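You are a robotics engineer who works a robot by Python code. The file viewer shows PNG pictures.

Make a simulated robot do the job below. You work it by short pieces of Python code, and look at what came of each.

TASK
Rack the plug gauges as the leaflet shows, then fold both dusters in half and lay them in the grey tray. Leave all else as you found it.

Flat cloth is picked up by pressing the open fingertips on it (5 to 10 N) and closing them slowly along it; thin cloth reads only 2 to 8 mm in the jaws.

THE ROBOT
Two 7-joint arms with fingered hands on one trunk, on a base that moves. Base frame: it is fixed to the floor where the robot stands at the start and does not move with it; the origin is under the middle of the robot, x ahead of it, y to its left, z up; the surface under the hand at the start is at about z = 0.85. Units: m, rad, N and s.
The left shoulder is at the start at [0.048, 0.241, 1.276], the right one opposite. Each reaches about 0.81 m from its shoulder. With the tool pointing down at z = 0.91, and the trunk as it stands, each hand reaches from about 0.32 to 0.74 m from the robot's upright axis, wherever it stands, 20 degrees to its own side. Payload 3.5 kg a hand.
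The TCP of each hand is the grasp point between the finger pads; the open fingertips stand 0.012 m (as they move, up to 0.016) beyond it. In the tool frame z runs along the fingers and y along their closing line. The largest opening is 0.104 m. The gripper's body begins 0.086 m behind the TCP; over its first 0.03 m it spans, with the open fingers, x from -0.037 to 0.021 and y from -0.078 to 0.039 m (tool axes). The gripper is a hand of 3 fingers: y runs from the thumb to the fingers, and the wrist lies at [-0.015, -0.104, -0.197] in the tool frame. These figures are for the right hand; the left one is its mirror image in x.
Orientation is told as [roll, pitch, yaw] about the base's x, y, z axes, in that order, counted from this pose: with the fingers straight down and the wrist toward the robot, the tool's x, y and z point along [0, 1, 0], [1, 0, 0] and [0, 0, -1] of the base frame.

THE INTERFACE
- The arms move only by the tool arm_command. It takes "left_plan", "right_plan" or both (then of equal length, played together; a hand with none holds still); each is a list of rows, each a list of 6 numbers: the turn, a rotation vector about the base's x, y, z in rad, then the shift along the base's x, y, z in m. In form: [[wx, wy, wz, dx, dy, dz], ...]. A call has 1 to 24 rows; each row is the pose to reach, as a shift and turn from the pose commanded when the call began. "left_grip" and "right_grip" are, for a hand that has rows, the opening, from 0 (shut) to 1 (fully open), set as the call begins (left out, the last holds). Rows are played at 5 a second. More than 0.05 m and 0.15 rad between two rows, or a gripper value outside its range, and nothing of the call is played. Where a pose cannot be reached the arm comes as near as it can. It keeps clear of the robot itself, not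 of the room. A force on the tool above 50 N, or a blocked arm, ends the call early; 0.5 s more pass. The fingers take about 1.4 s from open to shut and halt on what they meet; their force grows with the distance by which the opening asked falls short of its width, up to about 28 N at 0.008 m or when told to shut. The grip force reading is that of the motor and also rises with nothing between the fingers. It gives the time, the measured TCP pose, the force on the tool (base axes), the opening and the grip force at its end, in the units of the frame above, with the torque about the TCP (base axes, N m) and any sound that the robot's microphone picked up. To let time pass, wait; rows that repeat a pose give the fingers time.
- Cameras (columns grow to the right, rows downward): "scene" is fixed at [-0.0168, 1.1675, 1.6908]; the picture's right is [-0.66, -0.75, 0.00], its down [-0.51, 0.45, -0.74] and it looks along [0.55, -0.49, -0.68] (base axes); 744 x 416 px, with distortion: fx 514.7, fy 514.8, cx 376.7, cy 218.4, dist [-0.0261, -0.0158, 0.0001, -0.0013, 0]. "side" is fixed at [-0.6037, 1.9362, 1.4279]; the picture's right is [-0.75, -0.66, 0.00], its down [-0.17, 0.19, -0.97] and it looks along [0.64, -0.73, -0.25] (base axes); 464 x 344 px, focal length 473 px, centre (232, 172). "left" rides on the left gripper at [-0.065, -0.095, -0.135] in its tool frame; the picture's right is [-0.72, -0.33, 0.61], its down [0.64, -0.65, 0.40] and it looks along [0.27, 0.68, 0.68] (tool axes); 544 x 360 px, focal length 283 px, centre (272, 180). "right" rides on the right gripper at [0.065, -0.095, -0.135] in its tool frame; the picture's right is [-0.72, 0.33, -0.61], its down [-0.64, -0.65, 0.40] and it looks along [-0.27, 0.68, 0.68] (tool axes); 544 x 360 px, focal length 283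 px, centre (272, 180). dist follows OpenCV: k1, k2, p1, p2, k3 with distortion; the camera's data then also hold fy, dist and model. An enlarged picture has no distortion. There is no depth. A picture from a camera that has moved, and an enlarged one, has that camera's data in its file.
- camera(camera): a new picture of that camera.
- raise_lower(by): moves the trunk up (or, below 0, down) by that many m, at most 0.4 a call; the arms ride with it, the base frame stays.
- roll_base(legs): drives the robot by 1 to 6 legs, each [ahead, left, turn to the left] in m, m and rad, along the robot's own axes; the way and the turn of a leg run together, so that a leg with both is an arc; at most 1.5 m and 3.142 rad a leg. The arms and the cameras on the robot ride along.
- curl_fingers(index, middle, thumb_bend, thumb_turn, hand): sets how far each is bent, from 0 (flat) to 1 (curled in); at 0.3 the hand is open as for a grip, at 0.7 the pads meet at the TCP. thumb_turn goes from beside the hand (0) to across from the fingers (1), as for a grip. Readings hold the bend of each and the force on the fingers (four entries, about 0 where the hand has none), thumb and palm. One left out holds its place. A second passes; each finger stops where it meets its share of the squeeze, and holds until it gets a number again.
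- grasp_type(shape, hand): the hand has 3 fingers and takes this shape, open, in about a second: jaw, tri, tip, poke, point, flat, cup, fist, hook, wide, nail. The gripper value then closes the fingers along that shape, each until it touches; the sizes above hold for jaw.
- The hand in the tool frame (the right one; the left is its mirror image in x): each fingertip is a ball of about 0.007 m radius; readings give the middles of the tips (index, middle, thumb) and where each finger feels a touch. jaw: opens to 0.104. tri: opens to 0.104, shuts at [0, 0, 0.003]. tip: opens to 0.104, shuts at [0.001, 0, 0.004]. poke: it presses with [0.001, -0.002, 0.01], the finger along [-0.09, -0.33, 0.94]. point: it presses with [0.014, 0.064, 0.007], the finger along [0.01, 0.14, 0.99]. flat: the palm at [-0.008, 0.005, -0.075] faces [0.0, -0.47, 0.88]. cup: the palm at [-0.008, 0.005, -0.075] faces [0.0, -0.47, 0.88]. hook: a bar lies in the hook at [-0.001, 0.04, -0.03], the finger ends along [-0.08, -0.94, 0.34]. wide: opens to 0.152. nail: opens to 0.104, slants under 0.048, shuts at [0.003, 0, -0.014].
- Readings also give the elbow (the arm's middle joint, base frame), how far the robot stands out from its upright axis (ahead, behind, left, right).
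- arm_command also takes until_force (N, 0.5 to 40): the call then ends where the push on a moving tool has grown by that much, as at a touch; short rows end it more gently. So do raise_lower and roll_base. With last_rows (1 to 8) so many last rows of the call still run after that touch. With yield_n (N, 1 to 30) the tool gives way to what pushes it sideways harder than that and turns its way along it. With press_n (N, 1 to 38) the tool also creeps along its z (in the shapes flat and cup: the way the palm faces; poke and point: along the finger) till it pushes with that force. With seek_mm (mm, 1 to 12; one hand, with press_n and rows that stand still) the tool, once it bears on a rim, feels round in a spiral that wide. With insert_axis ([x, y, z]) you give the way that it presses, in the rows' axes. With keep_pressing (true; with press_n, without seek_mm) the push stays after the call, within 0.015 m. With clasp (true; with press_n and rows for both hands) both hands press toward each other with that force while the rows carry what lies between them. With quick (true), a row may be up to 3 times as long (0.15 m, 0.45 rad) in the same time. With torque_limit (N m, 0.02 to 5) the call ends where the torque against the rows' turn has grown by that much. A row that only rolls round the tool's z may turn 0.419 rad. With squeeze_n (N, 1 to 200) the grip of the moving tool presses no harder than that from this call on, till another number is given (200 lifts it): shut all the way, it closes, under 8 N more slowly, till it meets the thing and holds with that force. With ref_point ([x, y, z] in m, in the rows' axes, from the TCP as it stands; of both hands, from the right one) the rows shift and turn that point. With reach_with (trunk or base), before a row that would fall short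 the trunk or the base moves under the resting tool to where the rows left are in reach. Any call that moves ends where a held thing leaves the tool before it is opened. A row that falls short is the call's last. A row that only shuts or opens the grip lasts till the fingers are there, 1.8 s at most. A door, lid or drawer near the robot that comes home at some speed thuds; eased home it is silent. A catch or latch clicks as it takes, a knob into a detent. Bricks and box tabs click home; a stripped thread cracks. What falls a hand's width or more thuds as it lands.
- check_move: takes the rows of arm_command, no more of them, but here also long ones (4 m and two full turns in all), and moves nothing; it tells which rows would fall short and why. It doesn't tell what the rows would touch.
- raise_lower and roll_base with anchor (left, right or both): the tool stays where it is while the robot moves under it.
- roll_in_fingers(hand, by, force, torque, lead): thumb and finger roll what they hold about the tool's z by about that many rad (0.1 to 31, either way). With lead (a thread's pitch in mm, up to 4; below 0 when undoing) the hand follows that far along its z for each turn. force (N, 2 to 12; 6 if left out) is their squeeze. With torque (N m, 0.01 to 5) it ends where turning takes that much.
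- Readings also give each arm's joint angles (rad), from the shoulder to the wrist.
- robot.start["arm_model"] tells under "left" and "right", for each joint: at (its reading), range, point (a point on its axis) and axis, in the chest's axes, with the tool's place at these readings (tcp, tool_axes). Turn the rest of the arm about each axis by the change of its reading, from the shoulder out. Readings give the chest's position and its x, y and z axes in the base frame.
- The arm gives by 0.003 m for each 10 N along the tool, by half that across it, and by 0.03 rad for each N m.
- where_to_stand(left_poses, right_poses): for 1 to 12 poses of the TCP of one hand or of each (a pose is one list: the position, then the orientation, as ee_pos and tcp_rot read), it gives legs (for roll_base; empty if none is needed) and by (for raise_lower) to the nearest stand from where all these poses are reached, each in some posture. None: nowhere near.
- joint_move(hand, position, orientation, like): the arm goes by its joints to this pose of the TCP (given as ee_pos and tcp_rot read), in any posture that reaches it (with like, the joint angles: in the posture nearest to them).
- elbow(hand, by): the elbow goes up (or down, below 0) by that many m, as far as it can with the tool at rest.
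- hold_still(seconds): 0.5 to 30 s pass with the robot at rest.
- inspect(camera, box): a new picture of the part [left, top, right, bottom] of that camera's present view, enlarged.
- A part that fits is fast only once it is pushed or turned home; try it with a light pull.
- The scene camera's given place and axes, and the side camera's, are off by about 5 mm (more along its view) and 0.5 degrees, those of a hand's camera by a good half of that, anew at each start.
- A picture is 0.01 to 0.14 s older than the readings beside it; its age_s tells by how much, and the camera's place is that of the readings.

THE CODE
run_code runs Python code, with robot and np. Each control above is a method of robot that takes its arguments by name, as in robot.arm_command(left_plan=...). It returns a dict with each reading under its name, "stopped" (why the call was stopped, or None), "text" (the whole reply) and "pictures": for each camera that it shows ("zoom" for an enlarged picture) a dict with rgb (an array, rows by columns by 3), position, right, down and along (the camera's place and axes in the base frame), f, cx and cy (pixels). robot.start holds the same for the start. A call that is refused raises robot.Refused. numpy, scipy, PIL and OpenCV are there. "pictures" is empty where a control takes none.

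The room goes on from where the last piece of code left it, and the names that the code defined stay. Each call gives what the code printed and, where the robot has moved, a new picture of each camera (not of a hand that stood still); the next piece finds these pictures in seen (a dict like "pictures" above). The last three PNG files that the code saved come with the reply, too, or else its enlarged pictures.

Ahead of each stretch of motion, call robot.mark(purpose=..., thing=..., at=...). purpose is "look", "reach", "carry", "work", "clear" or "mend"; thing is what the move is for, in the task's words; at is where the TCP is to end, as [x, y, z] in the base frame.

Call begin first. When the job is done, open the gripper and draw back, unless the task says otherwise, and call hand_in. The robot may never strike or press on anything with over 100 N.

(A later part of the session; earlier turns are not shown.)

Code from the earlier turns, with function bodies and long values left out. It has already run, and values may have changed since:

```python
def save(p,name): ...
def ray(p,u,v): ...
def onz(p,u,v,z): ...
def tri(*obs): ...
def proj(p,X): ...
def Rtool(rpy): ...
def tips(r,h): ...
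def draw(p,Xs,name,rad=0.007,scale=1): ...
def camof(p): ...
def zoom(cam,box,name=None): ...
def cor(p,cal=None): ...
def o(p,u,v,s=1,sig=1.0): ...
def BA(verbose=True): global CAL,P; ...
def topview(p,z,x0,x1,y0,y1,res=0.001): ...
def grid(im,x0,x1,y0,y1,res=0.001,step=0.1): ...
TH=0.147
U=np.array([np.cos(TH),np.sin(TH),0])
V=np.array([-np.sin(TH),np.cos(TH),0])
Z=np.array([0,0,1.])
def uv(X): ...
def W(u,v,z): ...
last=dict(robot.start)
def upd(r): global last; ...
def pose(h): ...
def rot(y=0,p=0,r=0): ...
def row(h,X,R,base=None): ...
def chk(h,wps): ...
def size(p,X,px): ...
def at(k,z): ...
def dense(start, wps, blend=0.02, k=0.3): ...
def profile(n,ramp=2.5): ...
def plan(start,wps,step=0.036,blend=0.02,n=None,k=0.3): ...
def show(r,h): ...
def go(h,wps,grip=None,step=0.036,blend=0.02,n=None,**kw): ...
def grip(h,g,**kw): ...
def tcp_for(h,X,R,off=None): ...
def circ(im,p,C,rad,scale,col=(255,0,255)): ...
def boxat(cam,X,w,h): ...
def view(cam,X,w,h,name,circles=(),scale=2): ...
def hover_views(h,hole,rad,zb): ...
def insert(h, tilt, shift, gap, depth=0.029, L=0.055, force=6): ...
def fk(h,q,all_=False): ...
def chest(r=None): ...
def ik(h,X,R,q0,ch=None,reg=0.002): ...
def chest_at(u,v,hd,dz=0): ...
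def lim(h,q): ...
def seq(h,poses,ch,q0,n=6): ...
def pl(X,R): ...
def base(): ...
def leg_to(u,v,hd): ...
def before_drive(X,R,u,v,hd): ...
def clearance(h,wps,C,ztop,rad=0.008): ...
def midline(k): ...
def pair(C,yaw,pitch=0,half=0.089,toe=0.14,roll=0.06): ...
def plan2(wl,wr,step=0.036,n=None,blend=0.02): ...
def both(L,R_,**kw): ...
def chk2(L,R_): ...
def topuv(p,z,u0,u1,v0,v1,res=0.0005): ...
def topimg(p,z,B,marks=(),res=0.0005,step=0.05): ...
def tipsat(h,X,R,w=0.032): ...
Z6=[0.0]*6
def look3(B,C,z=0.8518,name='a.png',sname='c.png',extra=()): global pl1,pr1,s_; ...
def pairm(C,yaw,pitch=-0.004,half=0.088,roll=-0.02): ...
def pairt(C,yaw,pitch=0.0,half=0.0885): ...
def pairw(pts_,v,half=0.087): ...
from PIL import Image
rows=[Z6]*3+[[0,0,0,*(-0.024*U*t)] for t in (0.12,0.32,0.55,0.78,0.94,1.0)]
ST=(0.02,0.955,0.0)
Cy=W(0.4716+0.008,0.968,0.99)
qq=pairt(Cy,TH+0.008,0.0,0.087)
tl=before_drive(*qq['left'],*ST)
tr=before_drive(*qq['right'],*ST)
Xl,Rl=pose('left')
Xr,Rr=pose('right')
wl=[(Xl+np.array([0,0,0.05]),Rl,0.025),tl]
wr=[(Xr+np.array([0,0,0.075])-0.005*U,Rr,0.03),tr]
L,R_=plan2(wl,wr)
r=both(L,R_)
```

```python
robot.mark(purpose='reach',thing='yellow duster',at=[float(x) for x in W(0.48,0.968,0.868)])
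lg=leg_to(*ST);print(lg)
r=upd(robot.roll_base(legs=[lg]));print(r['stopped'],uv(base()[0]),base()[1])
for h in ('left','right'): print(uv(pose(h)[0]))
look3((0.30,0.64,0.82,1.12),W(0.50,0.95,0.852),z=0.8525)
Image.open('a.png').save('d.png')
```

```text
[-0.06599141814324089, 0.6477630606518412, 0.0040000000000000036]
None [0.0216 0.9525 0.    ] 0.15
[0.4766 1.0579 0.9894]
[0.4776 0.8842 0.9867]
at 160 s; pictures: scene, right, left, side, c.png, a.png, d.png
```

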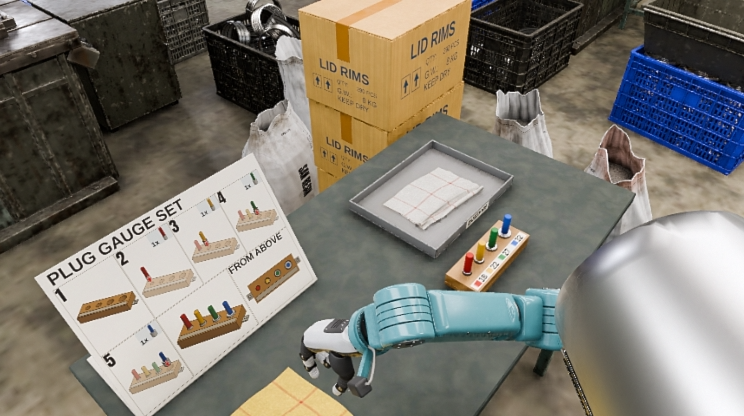

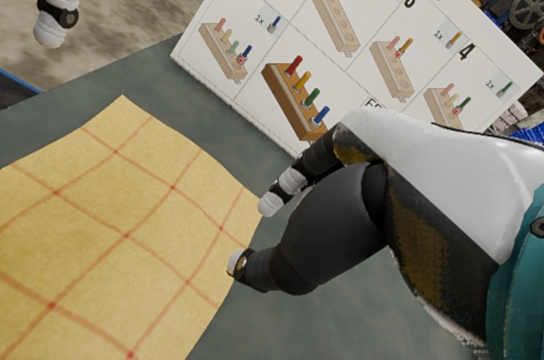

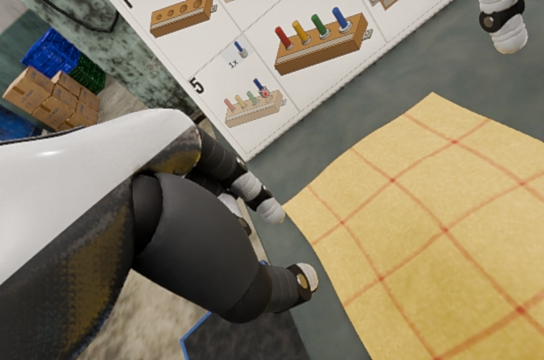

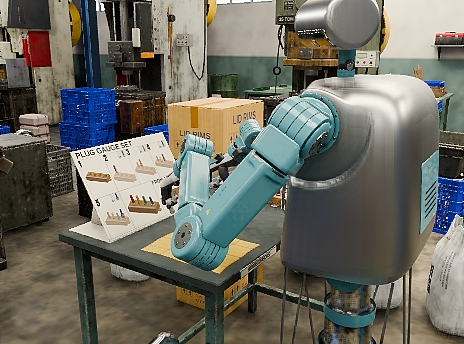

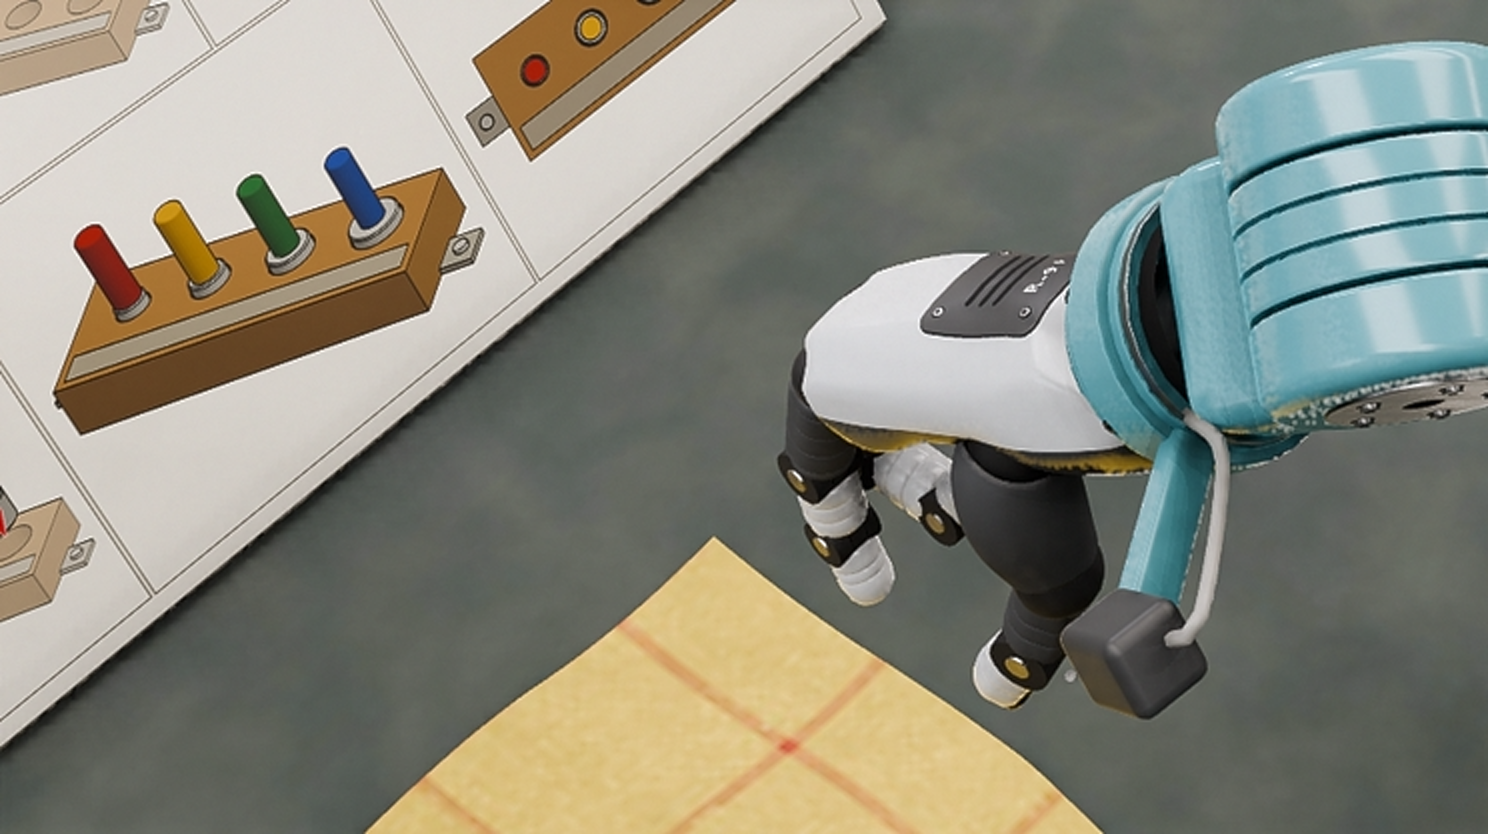

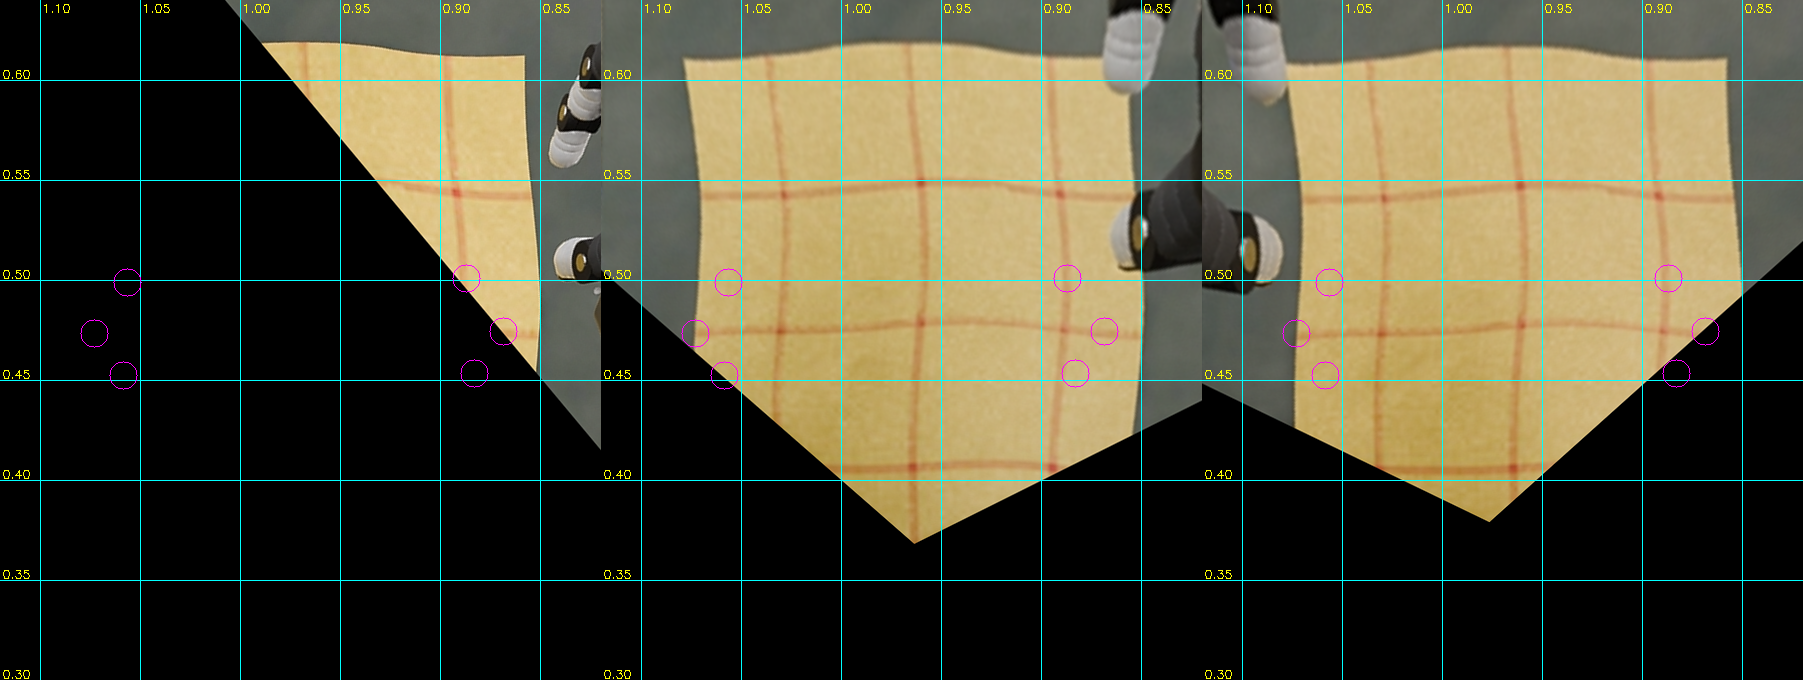

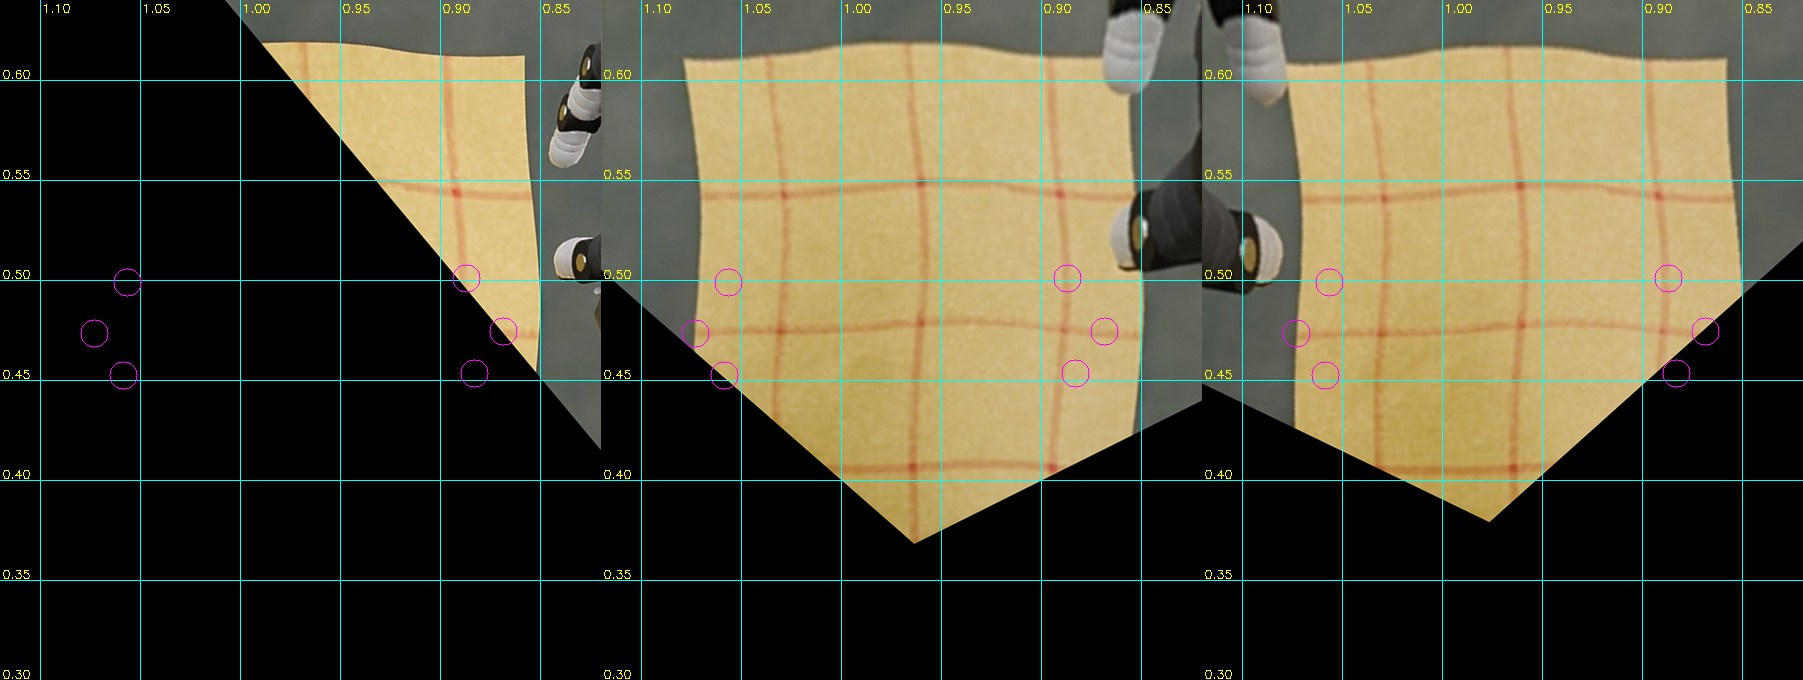

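```python
Cy=W(0.479,0.961,0.868)
qq=pairt(Cy,TH,0.002,0.087)
wl=[(qq['left'][0]+0.04*Z,qq['left'][1],0.02),qq['left']];wr=[(qq['right'][0]+0.04*Z,qq['right'][1],0.02),qq['right']]
L,R_=plan2(wl,wr,n=7);print(chk2(L,R_))
r=both(L,R_,left_grip=0.38,right_grip=0.38)
print(uv(np.array(last['left_elbow'])),uv(np.array(last['right_elbow'])))
r=both([Z6]*5,[Z6]*5,press_n=6)
for h in ('left','right'): print([uv(t).round(4) for t in tips(last,h)], last.get(h+'_mean force'), last.get(h+'_touch'))
look3((0.38,0.58,0.82,1.12),W(0.50,0.90,0.852),z=0.8525)
Image.open('a.png').save('d.png')
```

```text
every row is in reach
left t 162.3 stopped None pos [0.3219, 1.1054, 0.8671] rot [-0.147, 0.004, 0.096] F [0.1, -0.6, -0.4] T [0.01, 0.0, 0.01] w 0.0403 gf 0.1 ff [0.1, 0.0, 0.1, 0.0, 0.0, 0.1]
    left joints allow a turn about the tool's z of: [3.491, -1.396] | right joints allow a turn about the tool's z of: [1.396, -3.491]
right t 162.3 stopped None pos [0.3468, 0.9333, 0.8676] rot [0.148, 0.004, 0.199] F [1.0, -0.4, -0.2] T [-0.01, -0.02, -0.01] w 0.0372 gf 0.0 ff [0.1, 0.1, 0.0, 0.1, 0.0, 0.1]
    left joints allow a turn about the tool's z of: [3.491, -1.396] | right joints allow a turn about the tool's z of: [1.396, -3.491]
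[0.1787 1.2893 1.0143] [0.2023 0.6061 1.0308]
left t 163.9 stopped None pos [0.3212, 1.105, 0.8629] rot [-0.146, 0.0, 0.097] F [-0.5, 1.2, 7.4] T [0.0, 0.1, -0.04] w 0.0359 gf 0.1 ff [0.0, 0.0, 0.0, 0.0, 0.2, 0.1]
    left joints allow a turn about the tool's z of: [2.793, -1.396] | right joints allow a turn about the tool's z of: [1.396, -2.967]
right t 163.9 stopped None pos [0.3474, 0.9343, 0.8625] rot [0.149, -0.002, 0.199] F [-0.7, -1.0, 8.1] T [-0.01, -0.02, 0.01] w 0.0377 gf 0.1 ff [0.0, 0.0, 0.0, 0.0, 0.1, 0.0]
    left joints allow a turn about the tool's z of: [2.793, -1.396] | right joints allow a turn about the tool's z of: [1.396, -2.967]
[array([0.5057, 1.0436, 0.8584]), array([0.4762, 1.0607, 0.9098]), array([0.4517, 1.0473, 0.8601])] [-0.21, 0.63, 3.93] [None, None, [0.0059, -0.0276, 0.0109]]
[array([0.5064, 0.8746, 0.8579]), array([0.4772, 0.8572, 0.9072]), array([0.4523, 0.8731, 0.8605])] [-0.37, -0.64, 3.92] [None, None, [-0.006, -0.0268, 0.0124]]
at 164 s; pictures: scene, right, left, side, c.png, a.png, d.png
```

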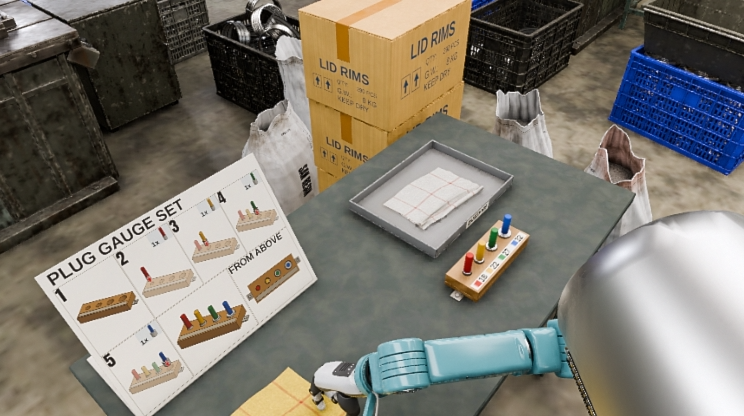

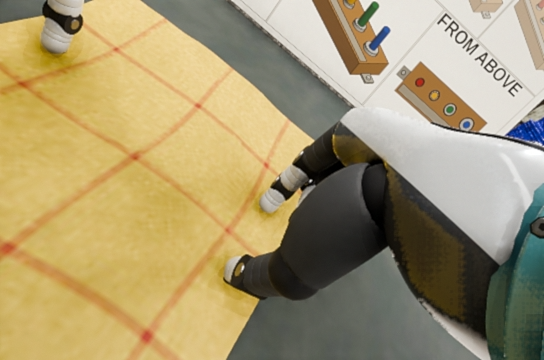

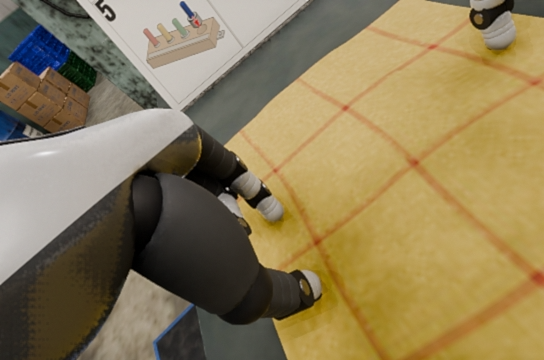

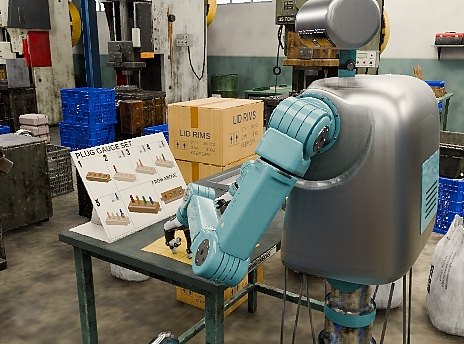

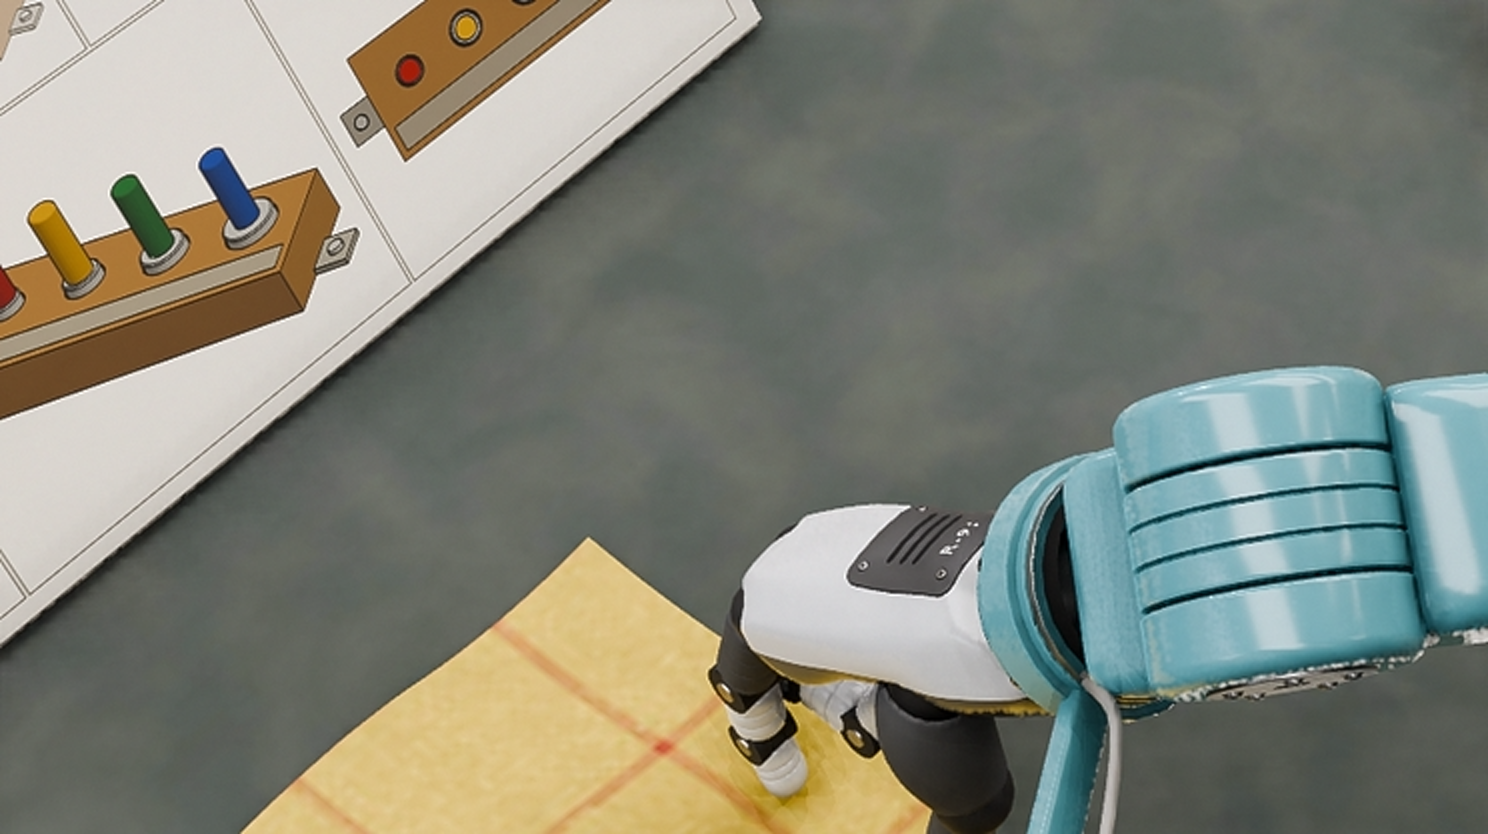

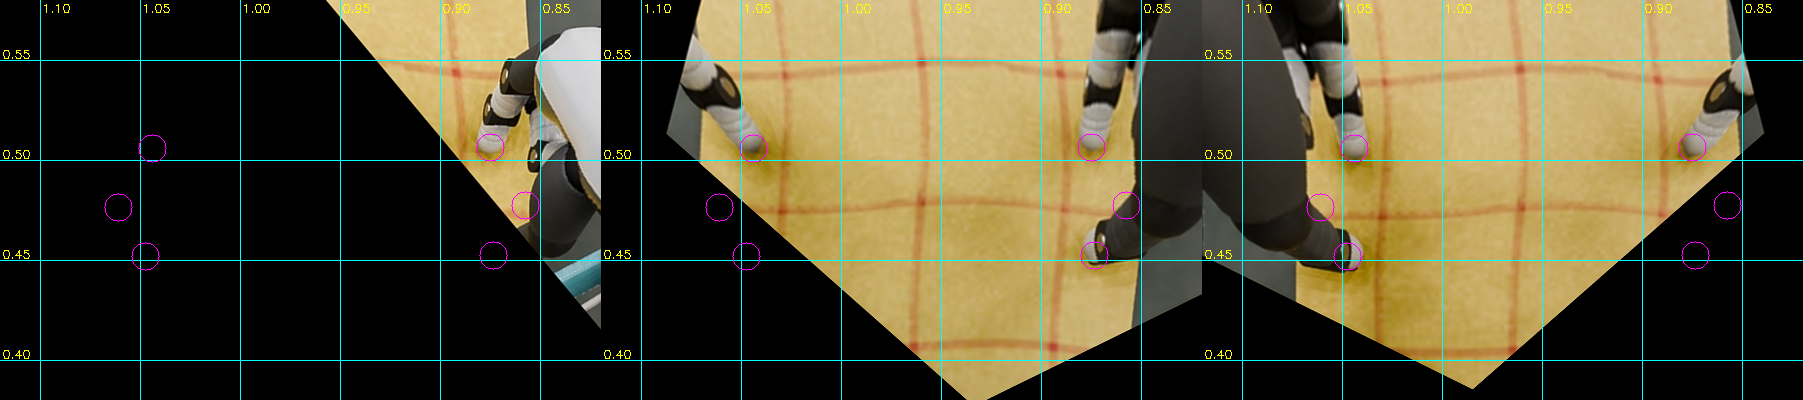

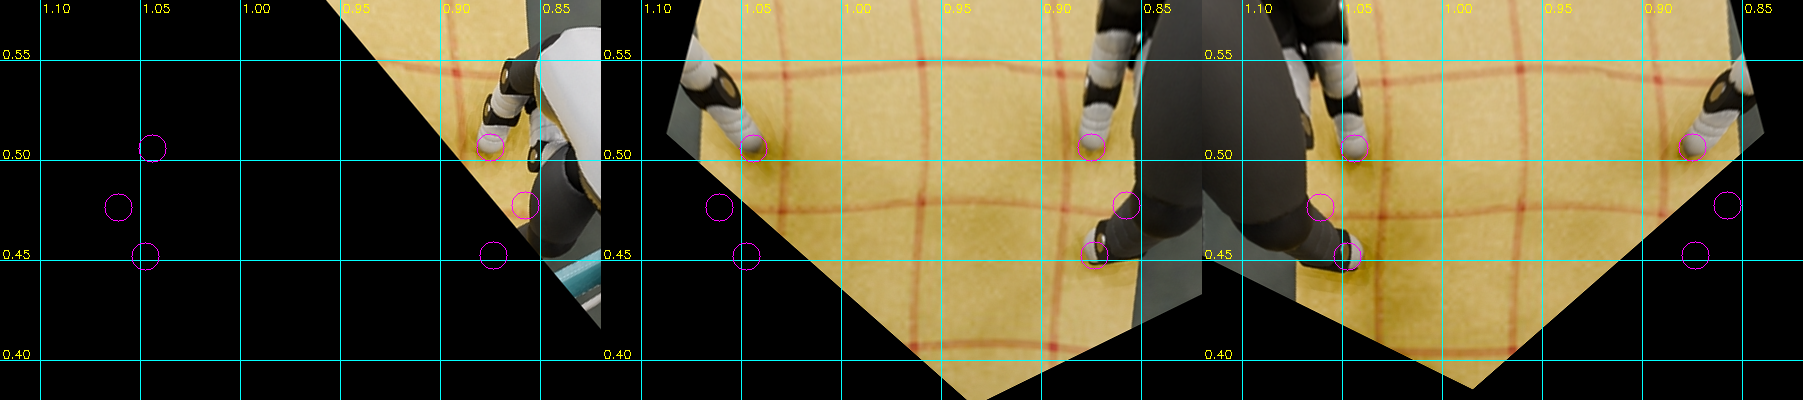

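```python
robot.mark(purpose='work',thing='yellow duster',at=[float(x) for x in W(0.479,0.961,0.863)])
rl=[float(x) for x in (*(0.008*V),0,0,0)]
r=both([rl]*8,[Z6]*8,press_n=5,left_grip=0,right_grip=0,squeeze_n=7.5)
for h in ('left','right'): print([uv(t).round(4) for t in tips(last,h)], last.get(h+'_mean force'), last.get(h+'_touch'))
look3((0.38,0.64,0.82,1.12),W(0.50,0.90,0.852),z=0.8525)
p=view('right',W(0.479,0.89,0.86),200,132,'b.png');p=view('left',W(0.479,1.03,0.86),200,132,'c.png')
Image.open('a.png').save('d.png')
```

```text
left t 166.0 stopped None pos [0.3221, 1.1039, 0.8621] rot [-0.154, 0.0, 0.096] F [-2.6, -0.1, 4.5] T [-0.04, 0.05, 0.01] w 0.0157 gf 7.4 ff [0.1, 0.0, 0.0, 0.0, 0.1, 0.1]
    left joints allow a turn about the tool's z of: [2.793, -1.396] | right joints allow a turn about the tool's z of: [1.396, -2.967]
right t 166.0 stopped None pos [0.3455, 0.9348, 0.8639] rot [0.149, 0.005, 0.199] F [-2.4, -1.1, 6.5] T [-0.04, 0.09, -0.02] w 0.0117 gf 7.7 ff [0.1, 0.1, 0.0, 0.0, 0.0, 0.0]
    left joints allow a turn about the tool's z of: [2.793, -1.396] | right joints allow a turn about the tool's z of: [1.396, -2.967]
[array([0.5003, 1.043 , 0.8588]), array([0.477 , 1.0599, 0.9089]), array([0.4715, 1.0452, 0.8594])] [0.89, 0.45, 4.87] [None, None, [0.0059, -0.0276, 0.0109]]
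[array([0.5008, 0.8758, 0.8596]), array([0.4758, 0.858 , 0.9087]), array([0.4696, 0.8739, 0.8609])] [-0.52, -0.33, 5.55] [None, None, [-0.006, -0.0268, 0.0124]]
at 167 s; pictures: scene, right, left, side, b.png, c.png, d.png
```

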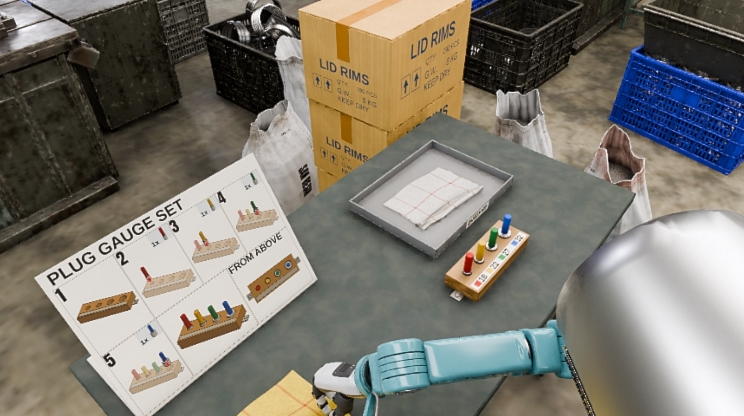

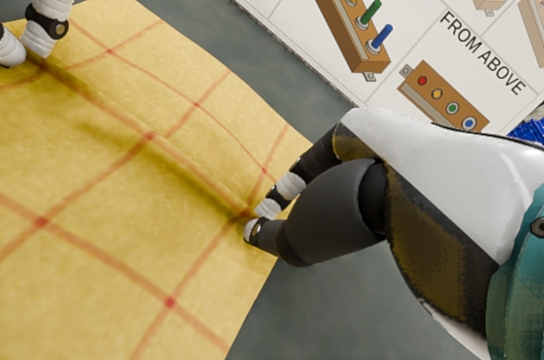

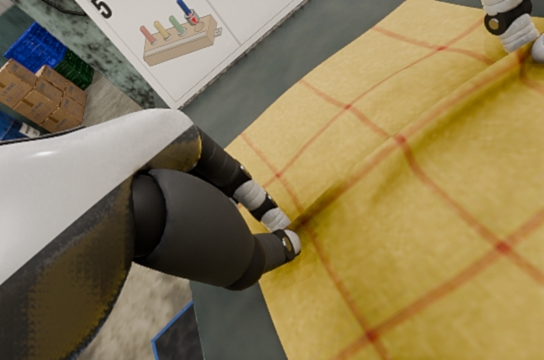

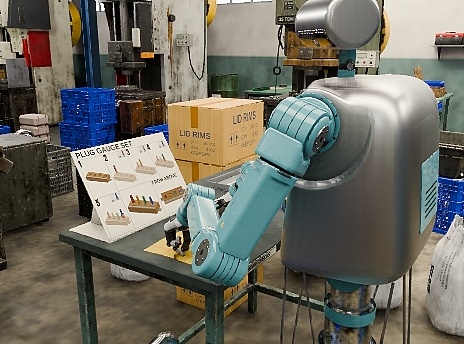

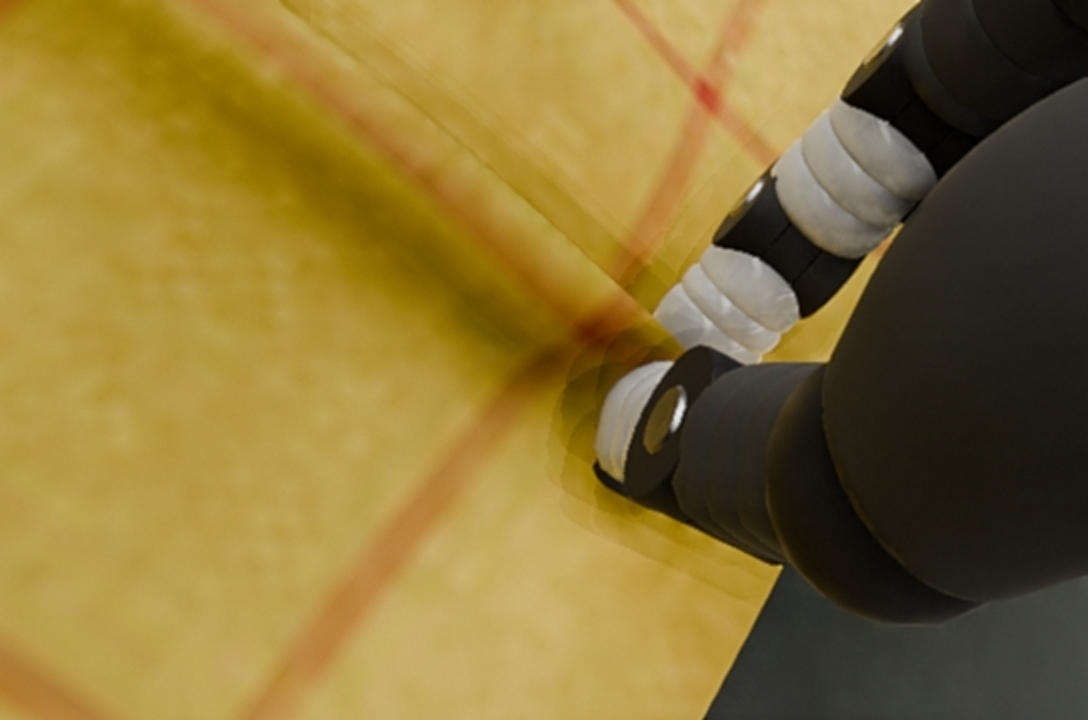

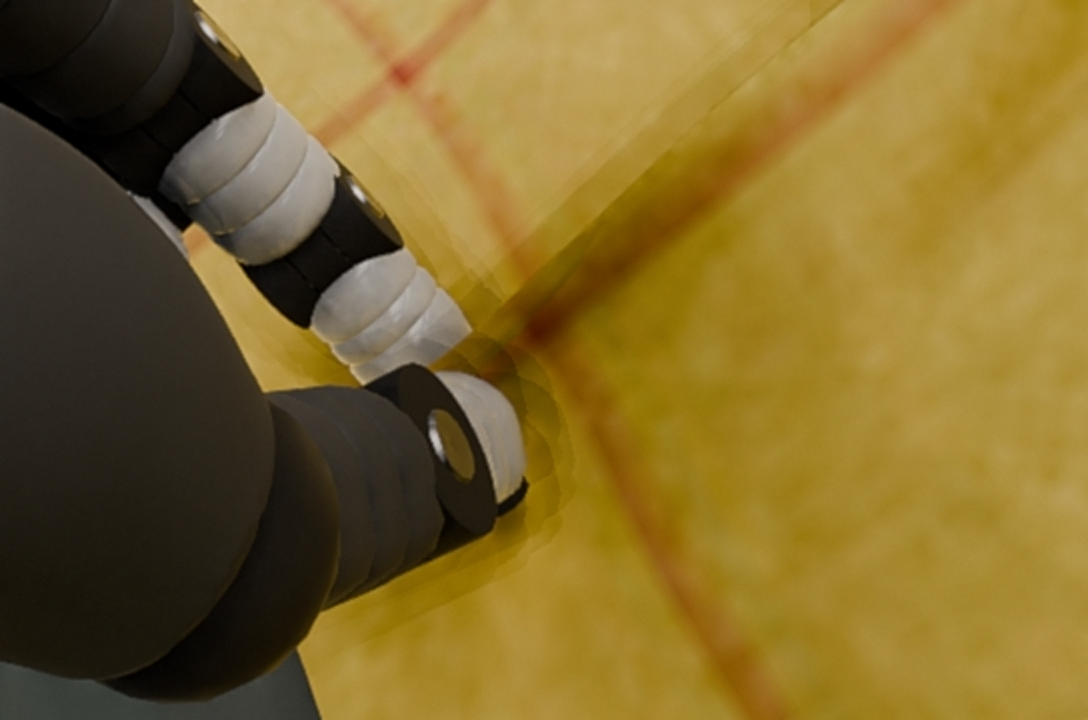

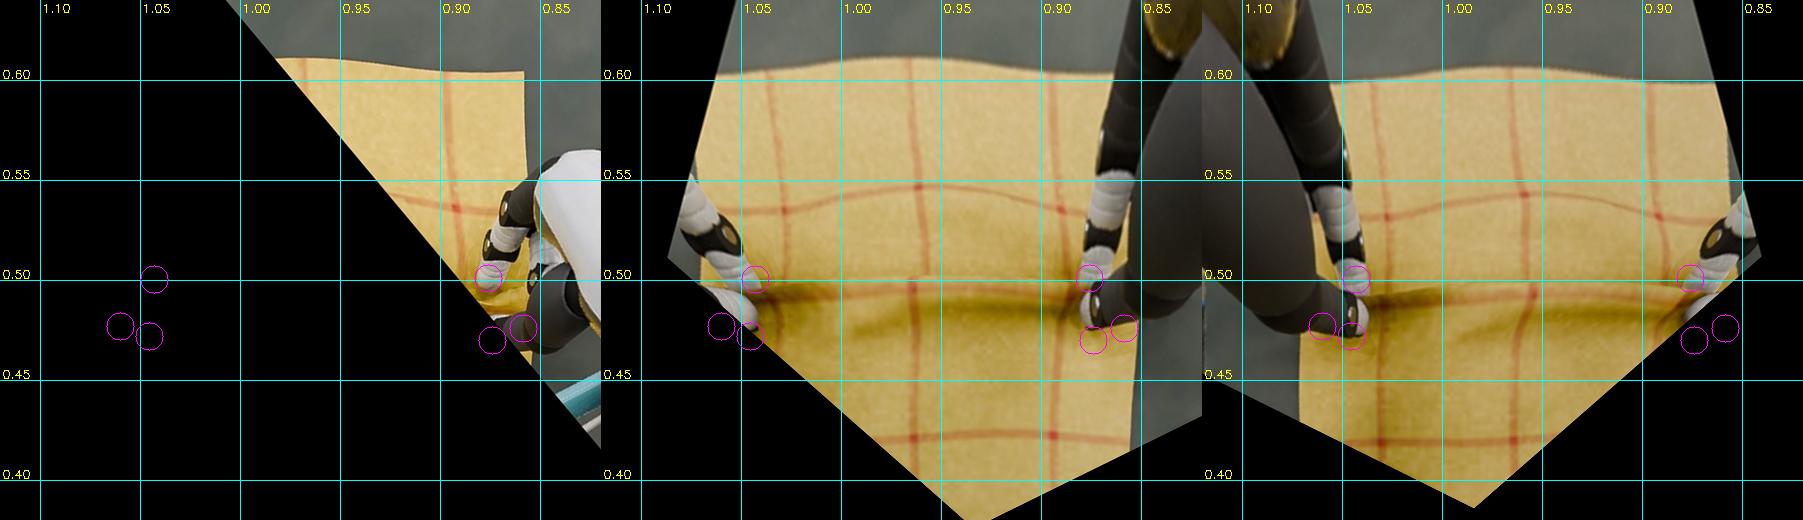

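```python
r=both([Z6]*4,[Z6]*4,press_n=4,left_grip=0,right_grip=0,squeeze_n=10)
for h in ('left','right'): print([uv(t).round(4) for t in tips(last,h)], last.get(h+'_mean force'))
p=view('right',W(0.479,0.89,0.86),200,132,'b.png');p=view('left',W(0.479,1.03,0.86),200,132,'c.png')
```

```text
left t 167.5 stopped None pos [0.3229, 1.103, 0.8614] rot [-0.149, 0.007, 0.096] F [-0.6, -1.6, 4.7] T [-0.04, -0.05, -0.01] w 0.0095 gf 9.6 ff [0.1, 0.1, 0.0, 0.1, 0.0, 0.1]
    left joints allow a turn about the tool's z of: [2.793, -1.396] | right joints allow a turn about the tool's z of: [1.396, -2.967]
right t 167.5 stopped None pos [0.3462, 0.9348, 0.861] rot [0.149, 0.005, 0.197] F [-0.7, -0.3, 4.0] T [0.0, -0.02, 0.0] w 0.0117 gf 10.3 ff [0.1, 0.0, 0.0, 0.0, 0.0, 0.0]
    left joints allow a turn about the tool's z of: [2.793, -1.396] | right joints allow a turn about the tool's z of: [1.396, -2.967]
[array([0.4936, 1.0418, 0.8588]), array([0.4797, 1.0614, 0.9187]), array([0.4788, 1.0422, 0.861 ])] [-0.68, -1.37, 3.96]
[array([0.493 , 0.8758, 0.8585]), array([0.479 , 0.8562, 0.9177]), array([0.4784, 0.8756, 0.8608])] [-0.83, -0.05, 3.86]
at 168 s; pictures: scene, side, b.png, c.png
```

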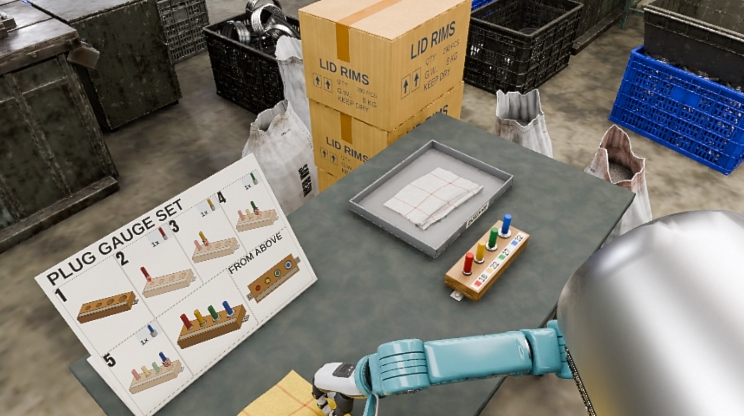

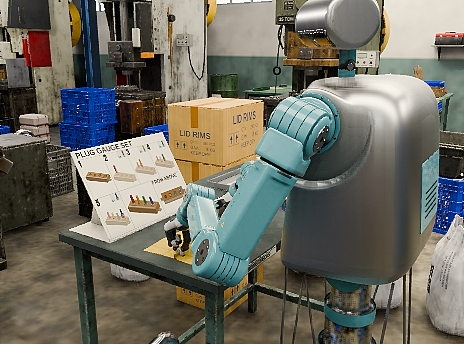

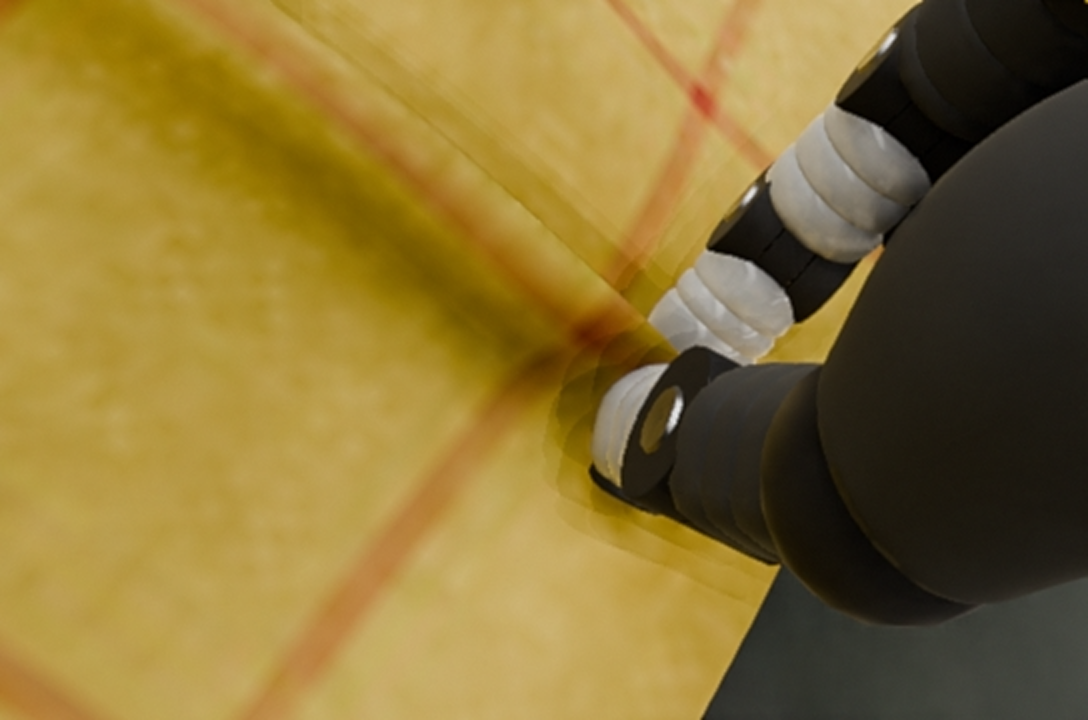

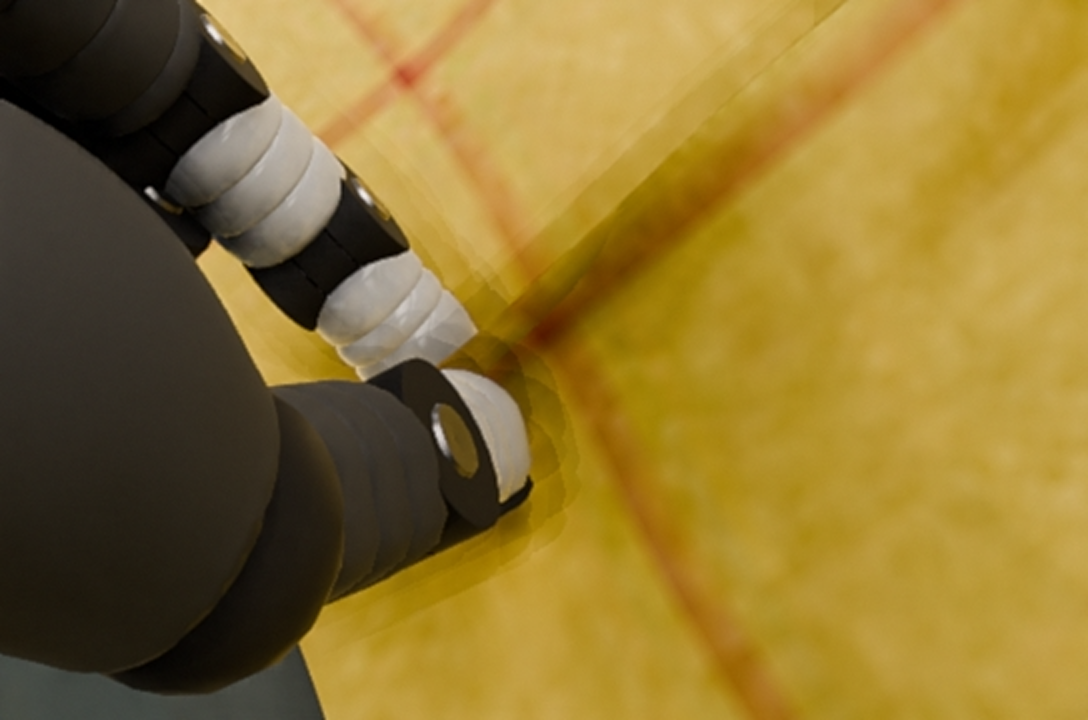

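```python
robot.mark(purpose='work',thing='yellow duster',at=[float(x) for x in W(0.479,0.961,1.05)])
rows=[[0,0,0,0,0,z] for z in (0.005,0.013,0.024,0.035,0.042)]
r=both(rows,rows)
p=view('right',W(0.479,0.90,0.88),300,200,'b.png');p=view('left',W(0.479,1.02,0.88),300,200,'c.png')
```

```text
left t 169.2 stopped None pos [0.3218, 1.1042, 0.9018] rot [-0.149, 0.01, 0.097] F [-0.8, -0.6, -0.9] T [0.0, -0.01, -0.02] w 0.0092 gf 10.1 ff [0.0, 0.0, 0.0, 0.1, 0.0, 0.1]
    left joints allow a turn about the tool's z of: [3.665, -1.222] | right joints allow a turn about the tool's z of: [1.047, -3.665]
right t 169.2 stopped None pos [0.3462, 0.9342, 0.8999] rot [0.147, 0.007, 0.199] F [-0.3, 0.4, 0.0] T [-0.06, 0.02, -0.01] w 0.0116 gf 9.9 ff [0.1, 0.0, 0.0, 0.0, 0.0, 0.0]
    left joints allow a turn about the tool's z of: [3.665, -1.222] | right joints allow a turn about the tool's z of: [1.047, -3.665]
at 169 s; pictures: scene, right, left, side, b.png, c.png
```

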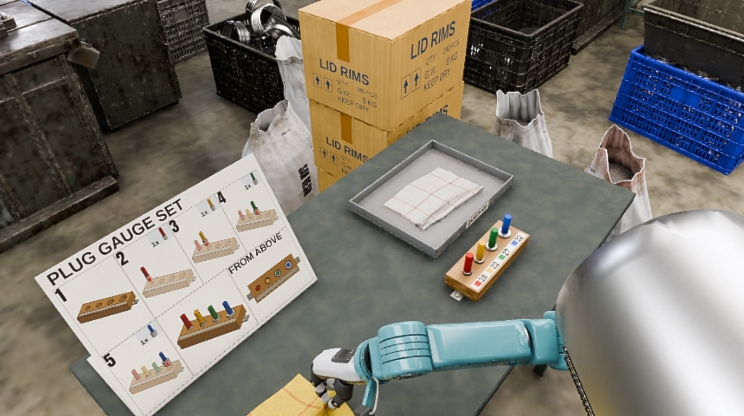

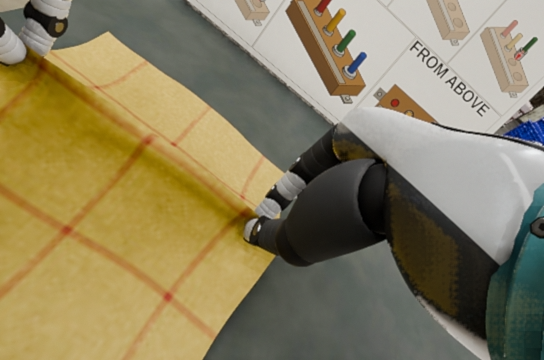

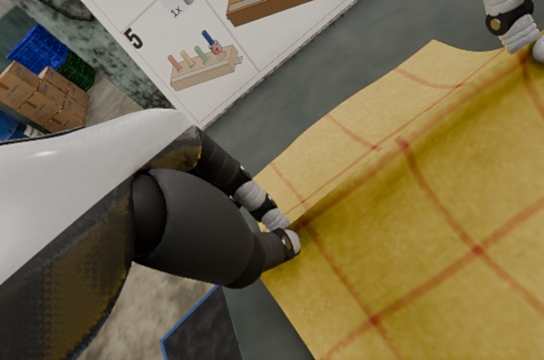

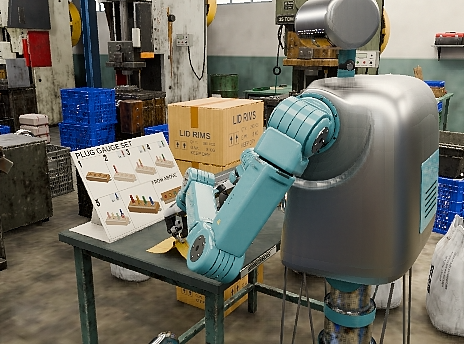

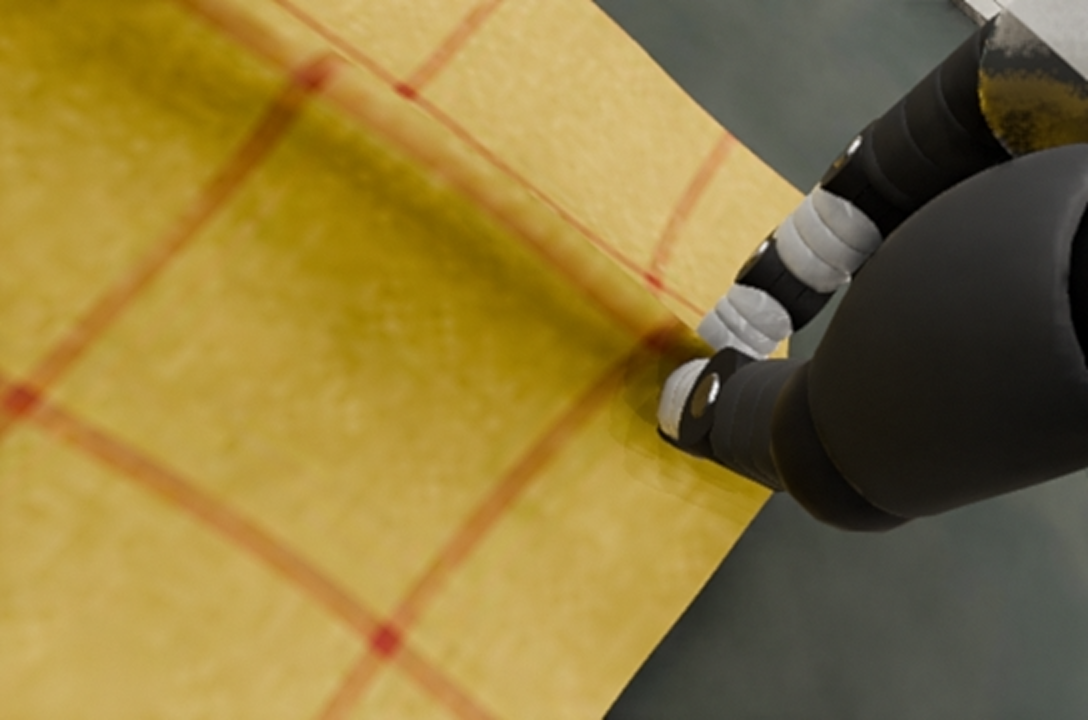

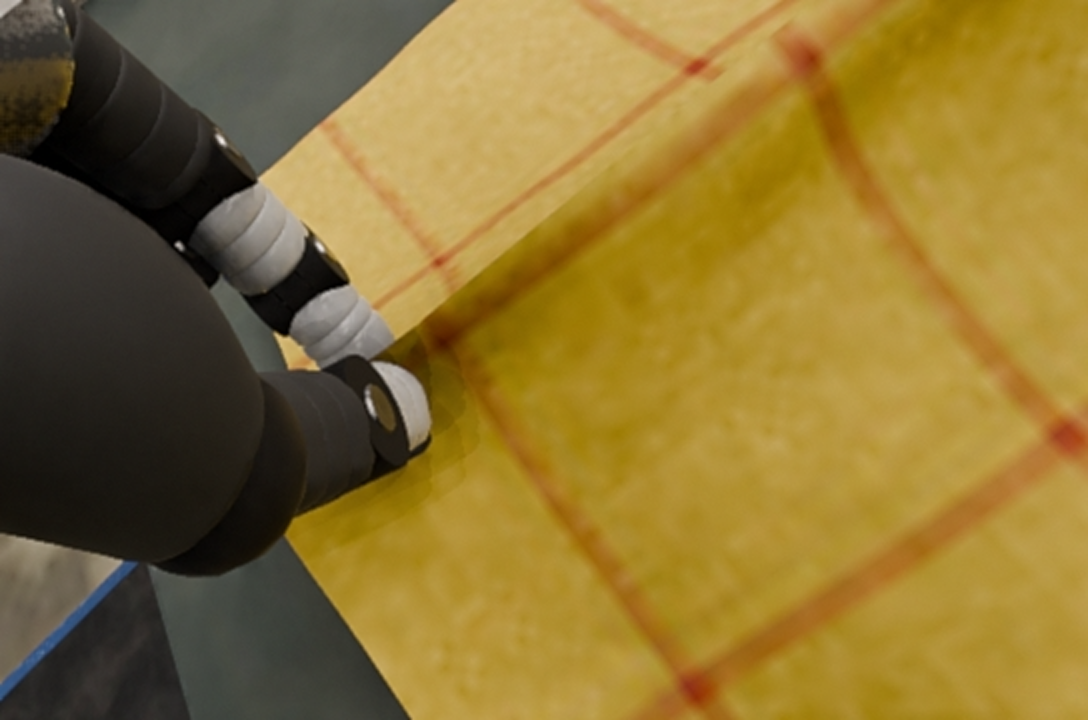

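```python
print(uv(pose('left')[0]),uv(pose('right')[0]))
HF=0.0862
wl,wr=pairw([(0.482,1.02,-0.15,0.03),(0.565,1.06,-0.3)],0.961,HF);L,R_=plan2(wl,wr,n=13)
print(chk2(L,R_))
robot.mark(purpose='work',thing='yellow duster',at=[float(x) for x in W(0.565,0.961,1.06)])
r=both(L,R_)
s1=view('scene',W(0.56,0.89,0.99),200,112,'a.png')
s4=view('side',W(0.56,1.0,0.99),120,90,'b.png')
```

```text
[0.4801 1.0452 0.9018] [0.4793 0.8734 0.8999]
every row is in reach
left t 172.2 stopped None pos [0.4041, 1.1186, 1.0578] rot [-0.135, -0.296, 0.095] F [-0.5, -1.0, -1.0] T [-0.03, 0.02, 0.01] w 0.0091 gf 10.0 ff [0.1, 0.1, 0.0, 0.0, 0.1, 0.0]
    left joints allow a turn about the tool's z of: [3.665, -1.222] | right joints allow a turn about the tool's z of: [1.222, -3.84]
right t 172.2 stopped None pos [0.4308, 0.9492, 1.0609] rot [0.139, -0.302, 0.2] F [-0.3, 0.1, 0.1] T [0.04, 0.0, 0.01] w 0.0117 gf 10.1 ff [0.0, 0.1, 0.0, 0.0, 0.0, 0.1]
    left joints allow a turn about the tool's z of: [3.665, -1.222] | right joints allow a turn about the tool's z of: [1.222, -3.84]
at 173 s; pictures: scene, right, left, side, a.png, b.png
```

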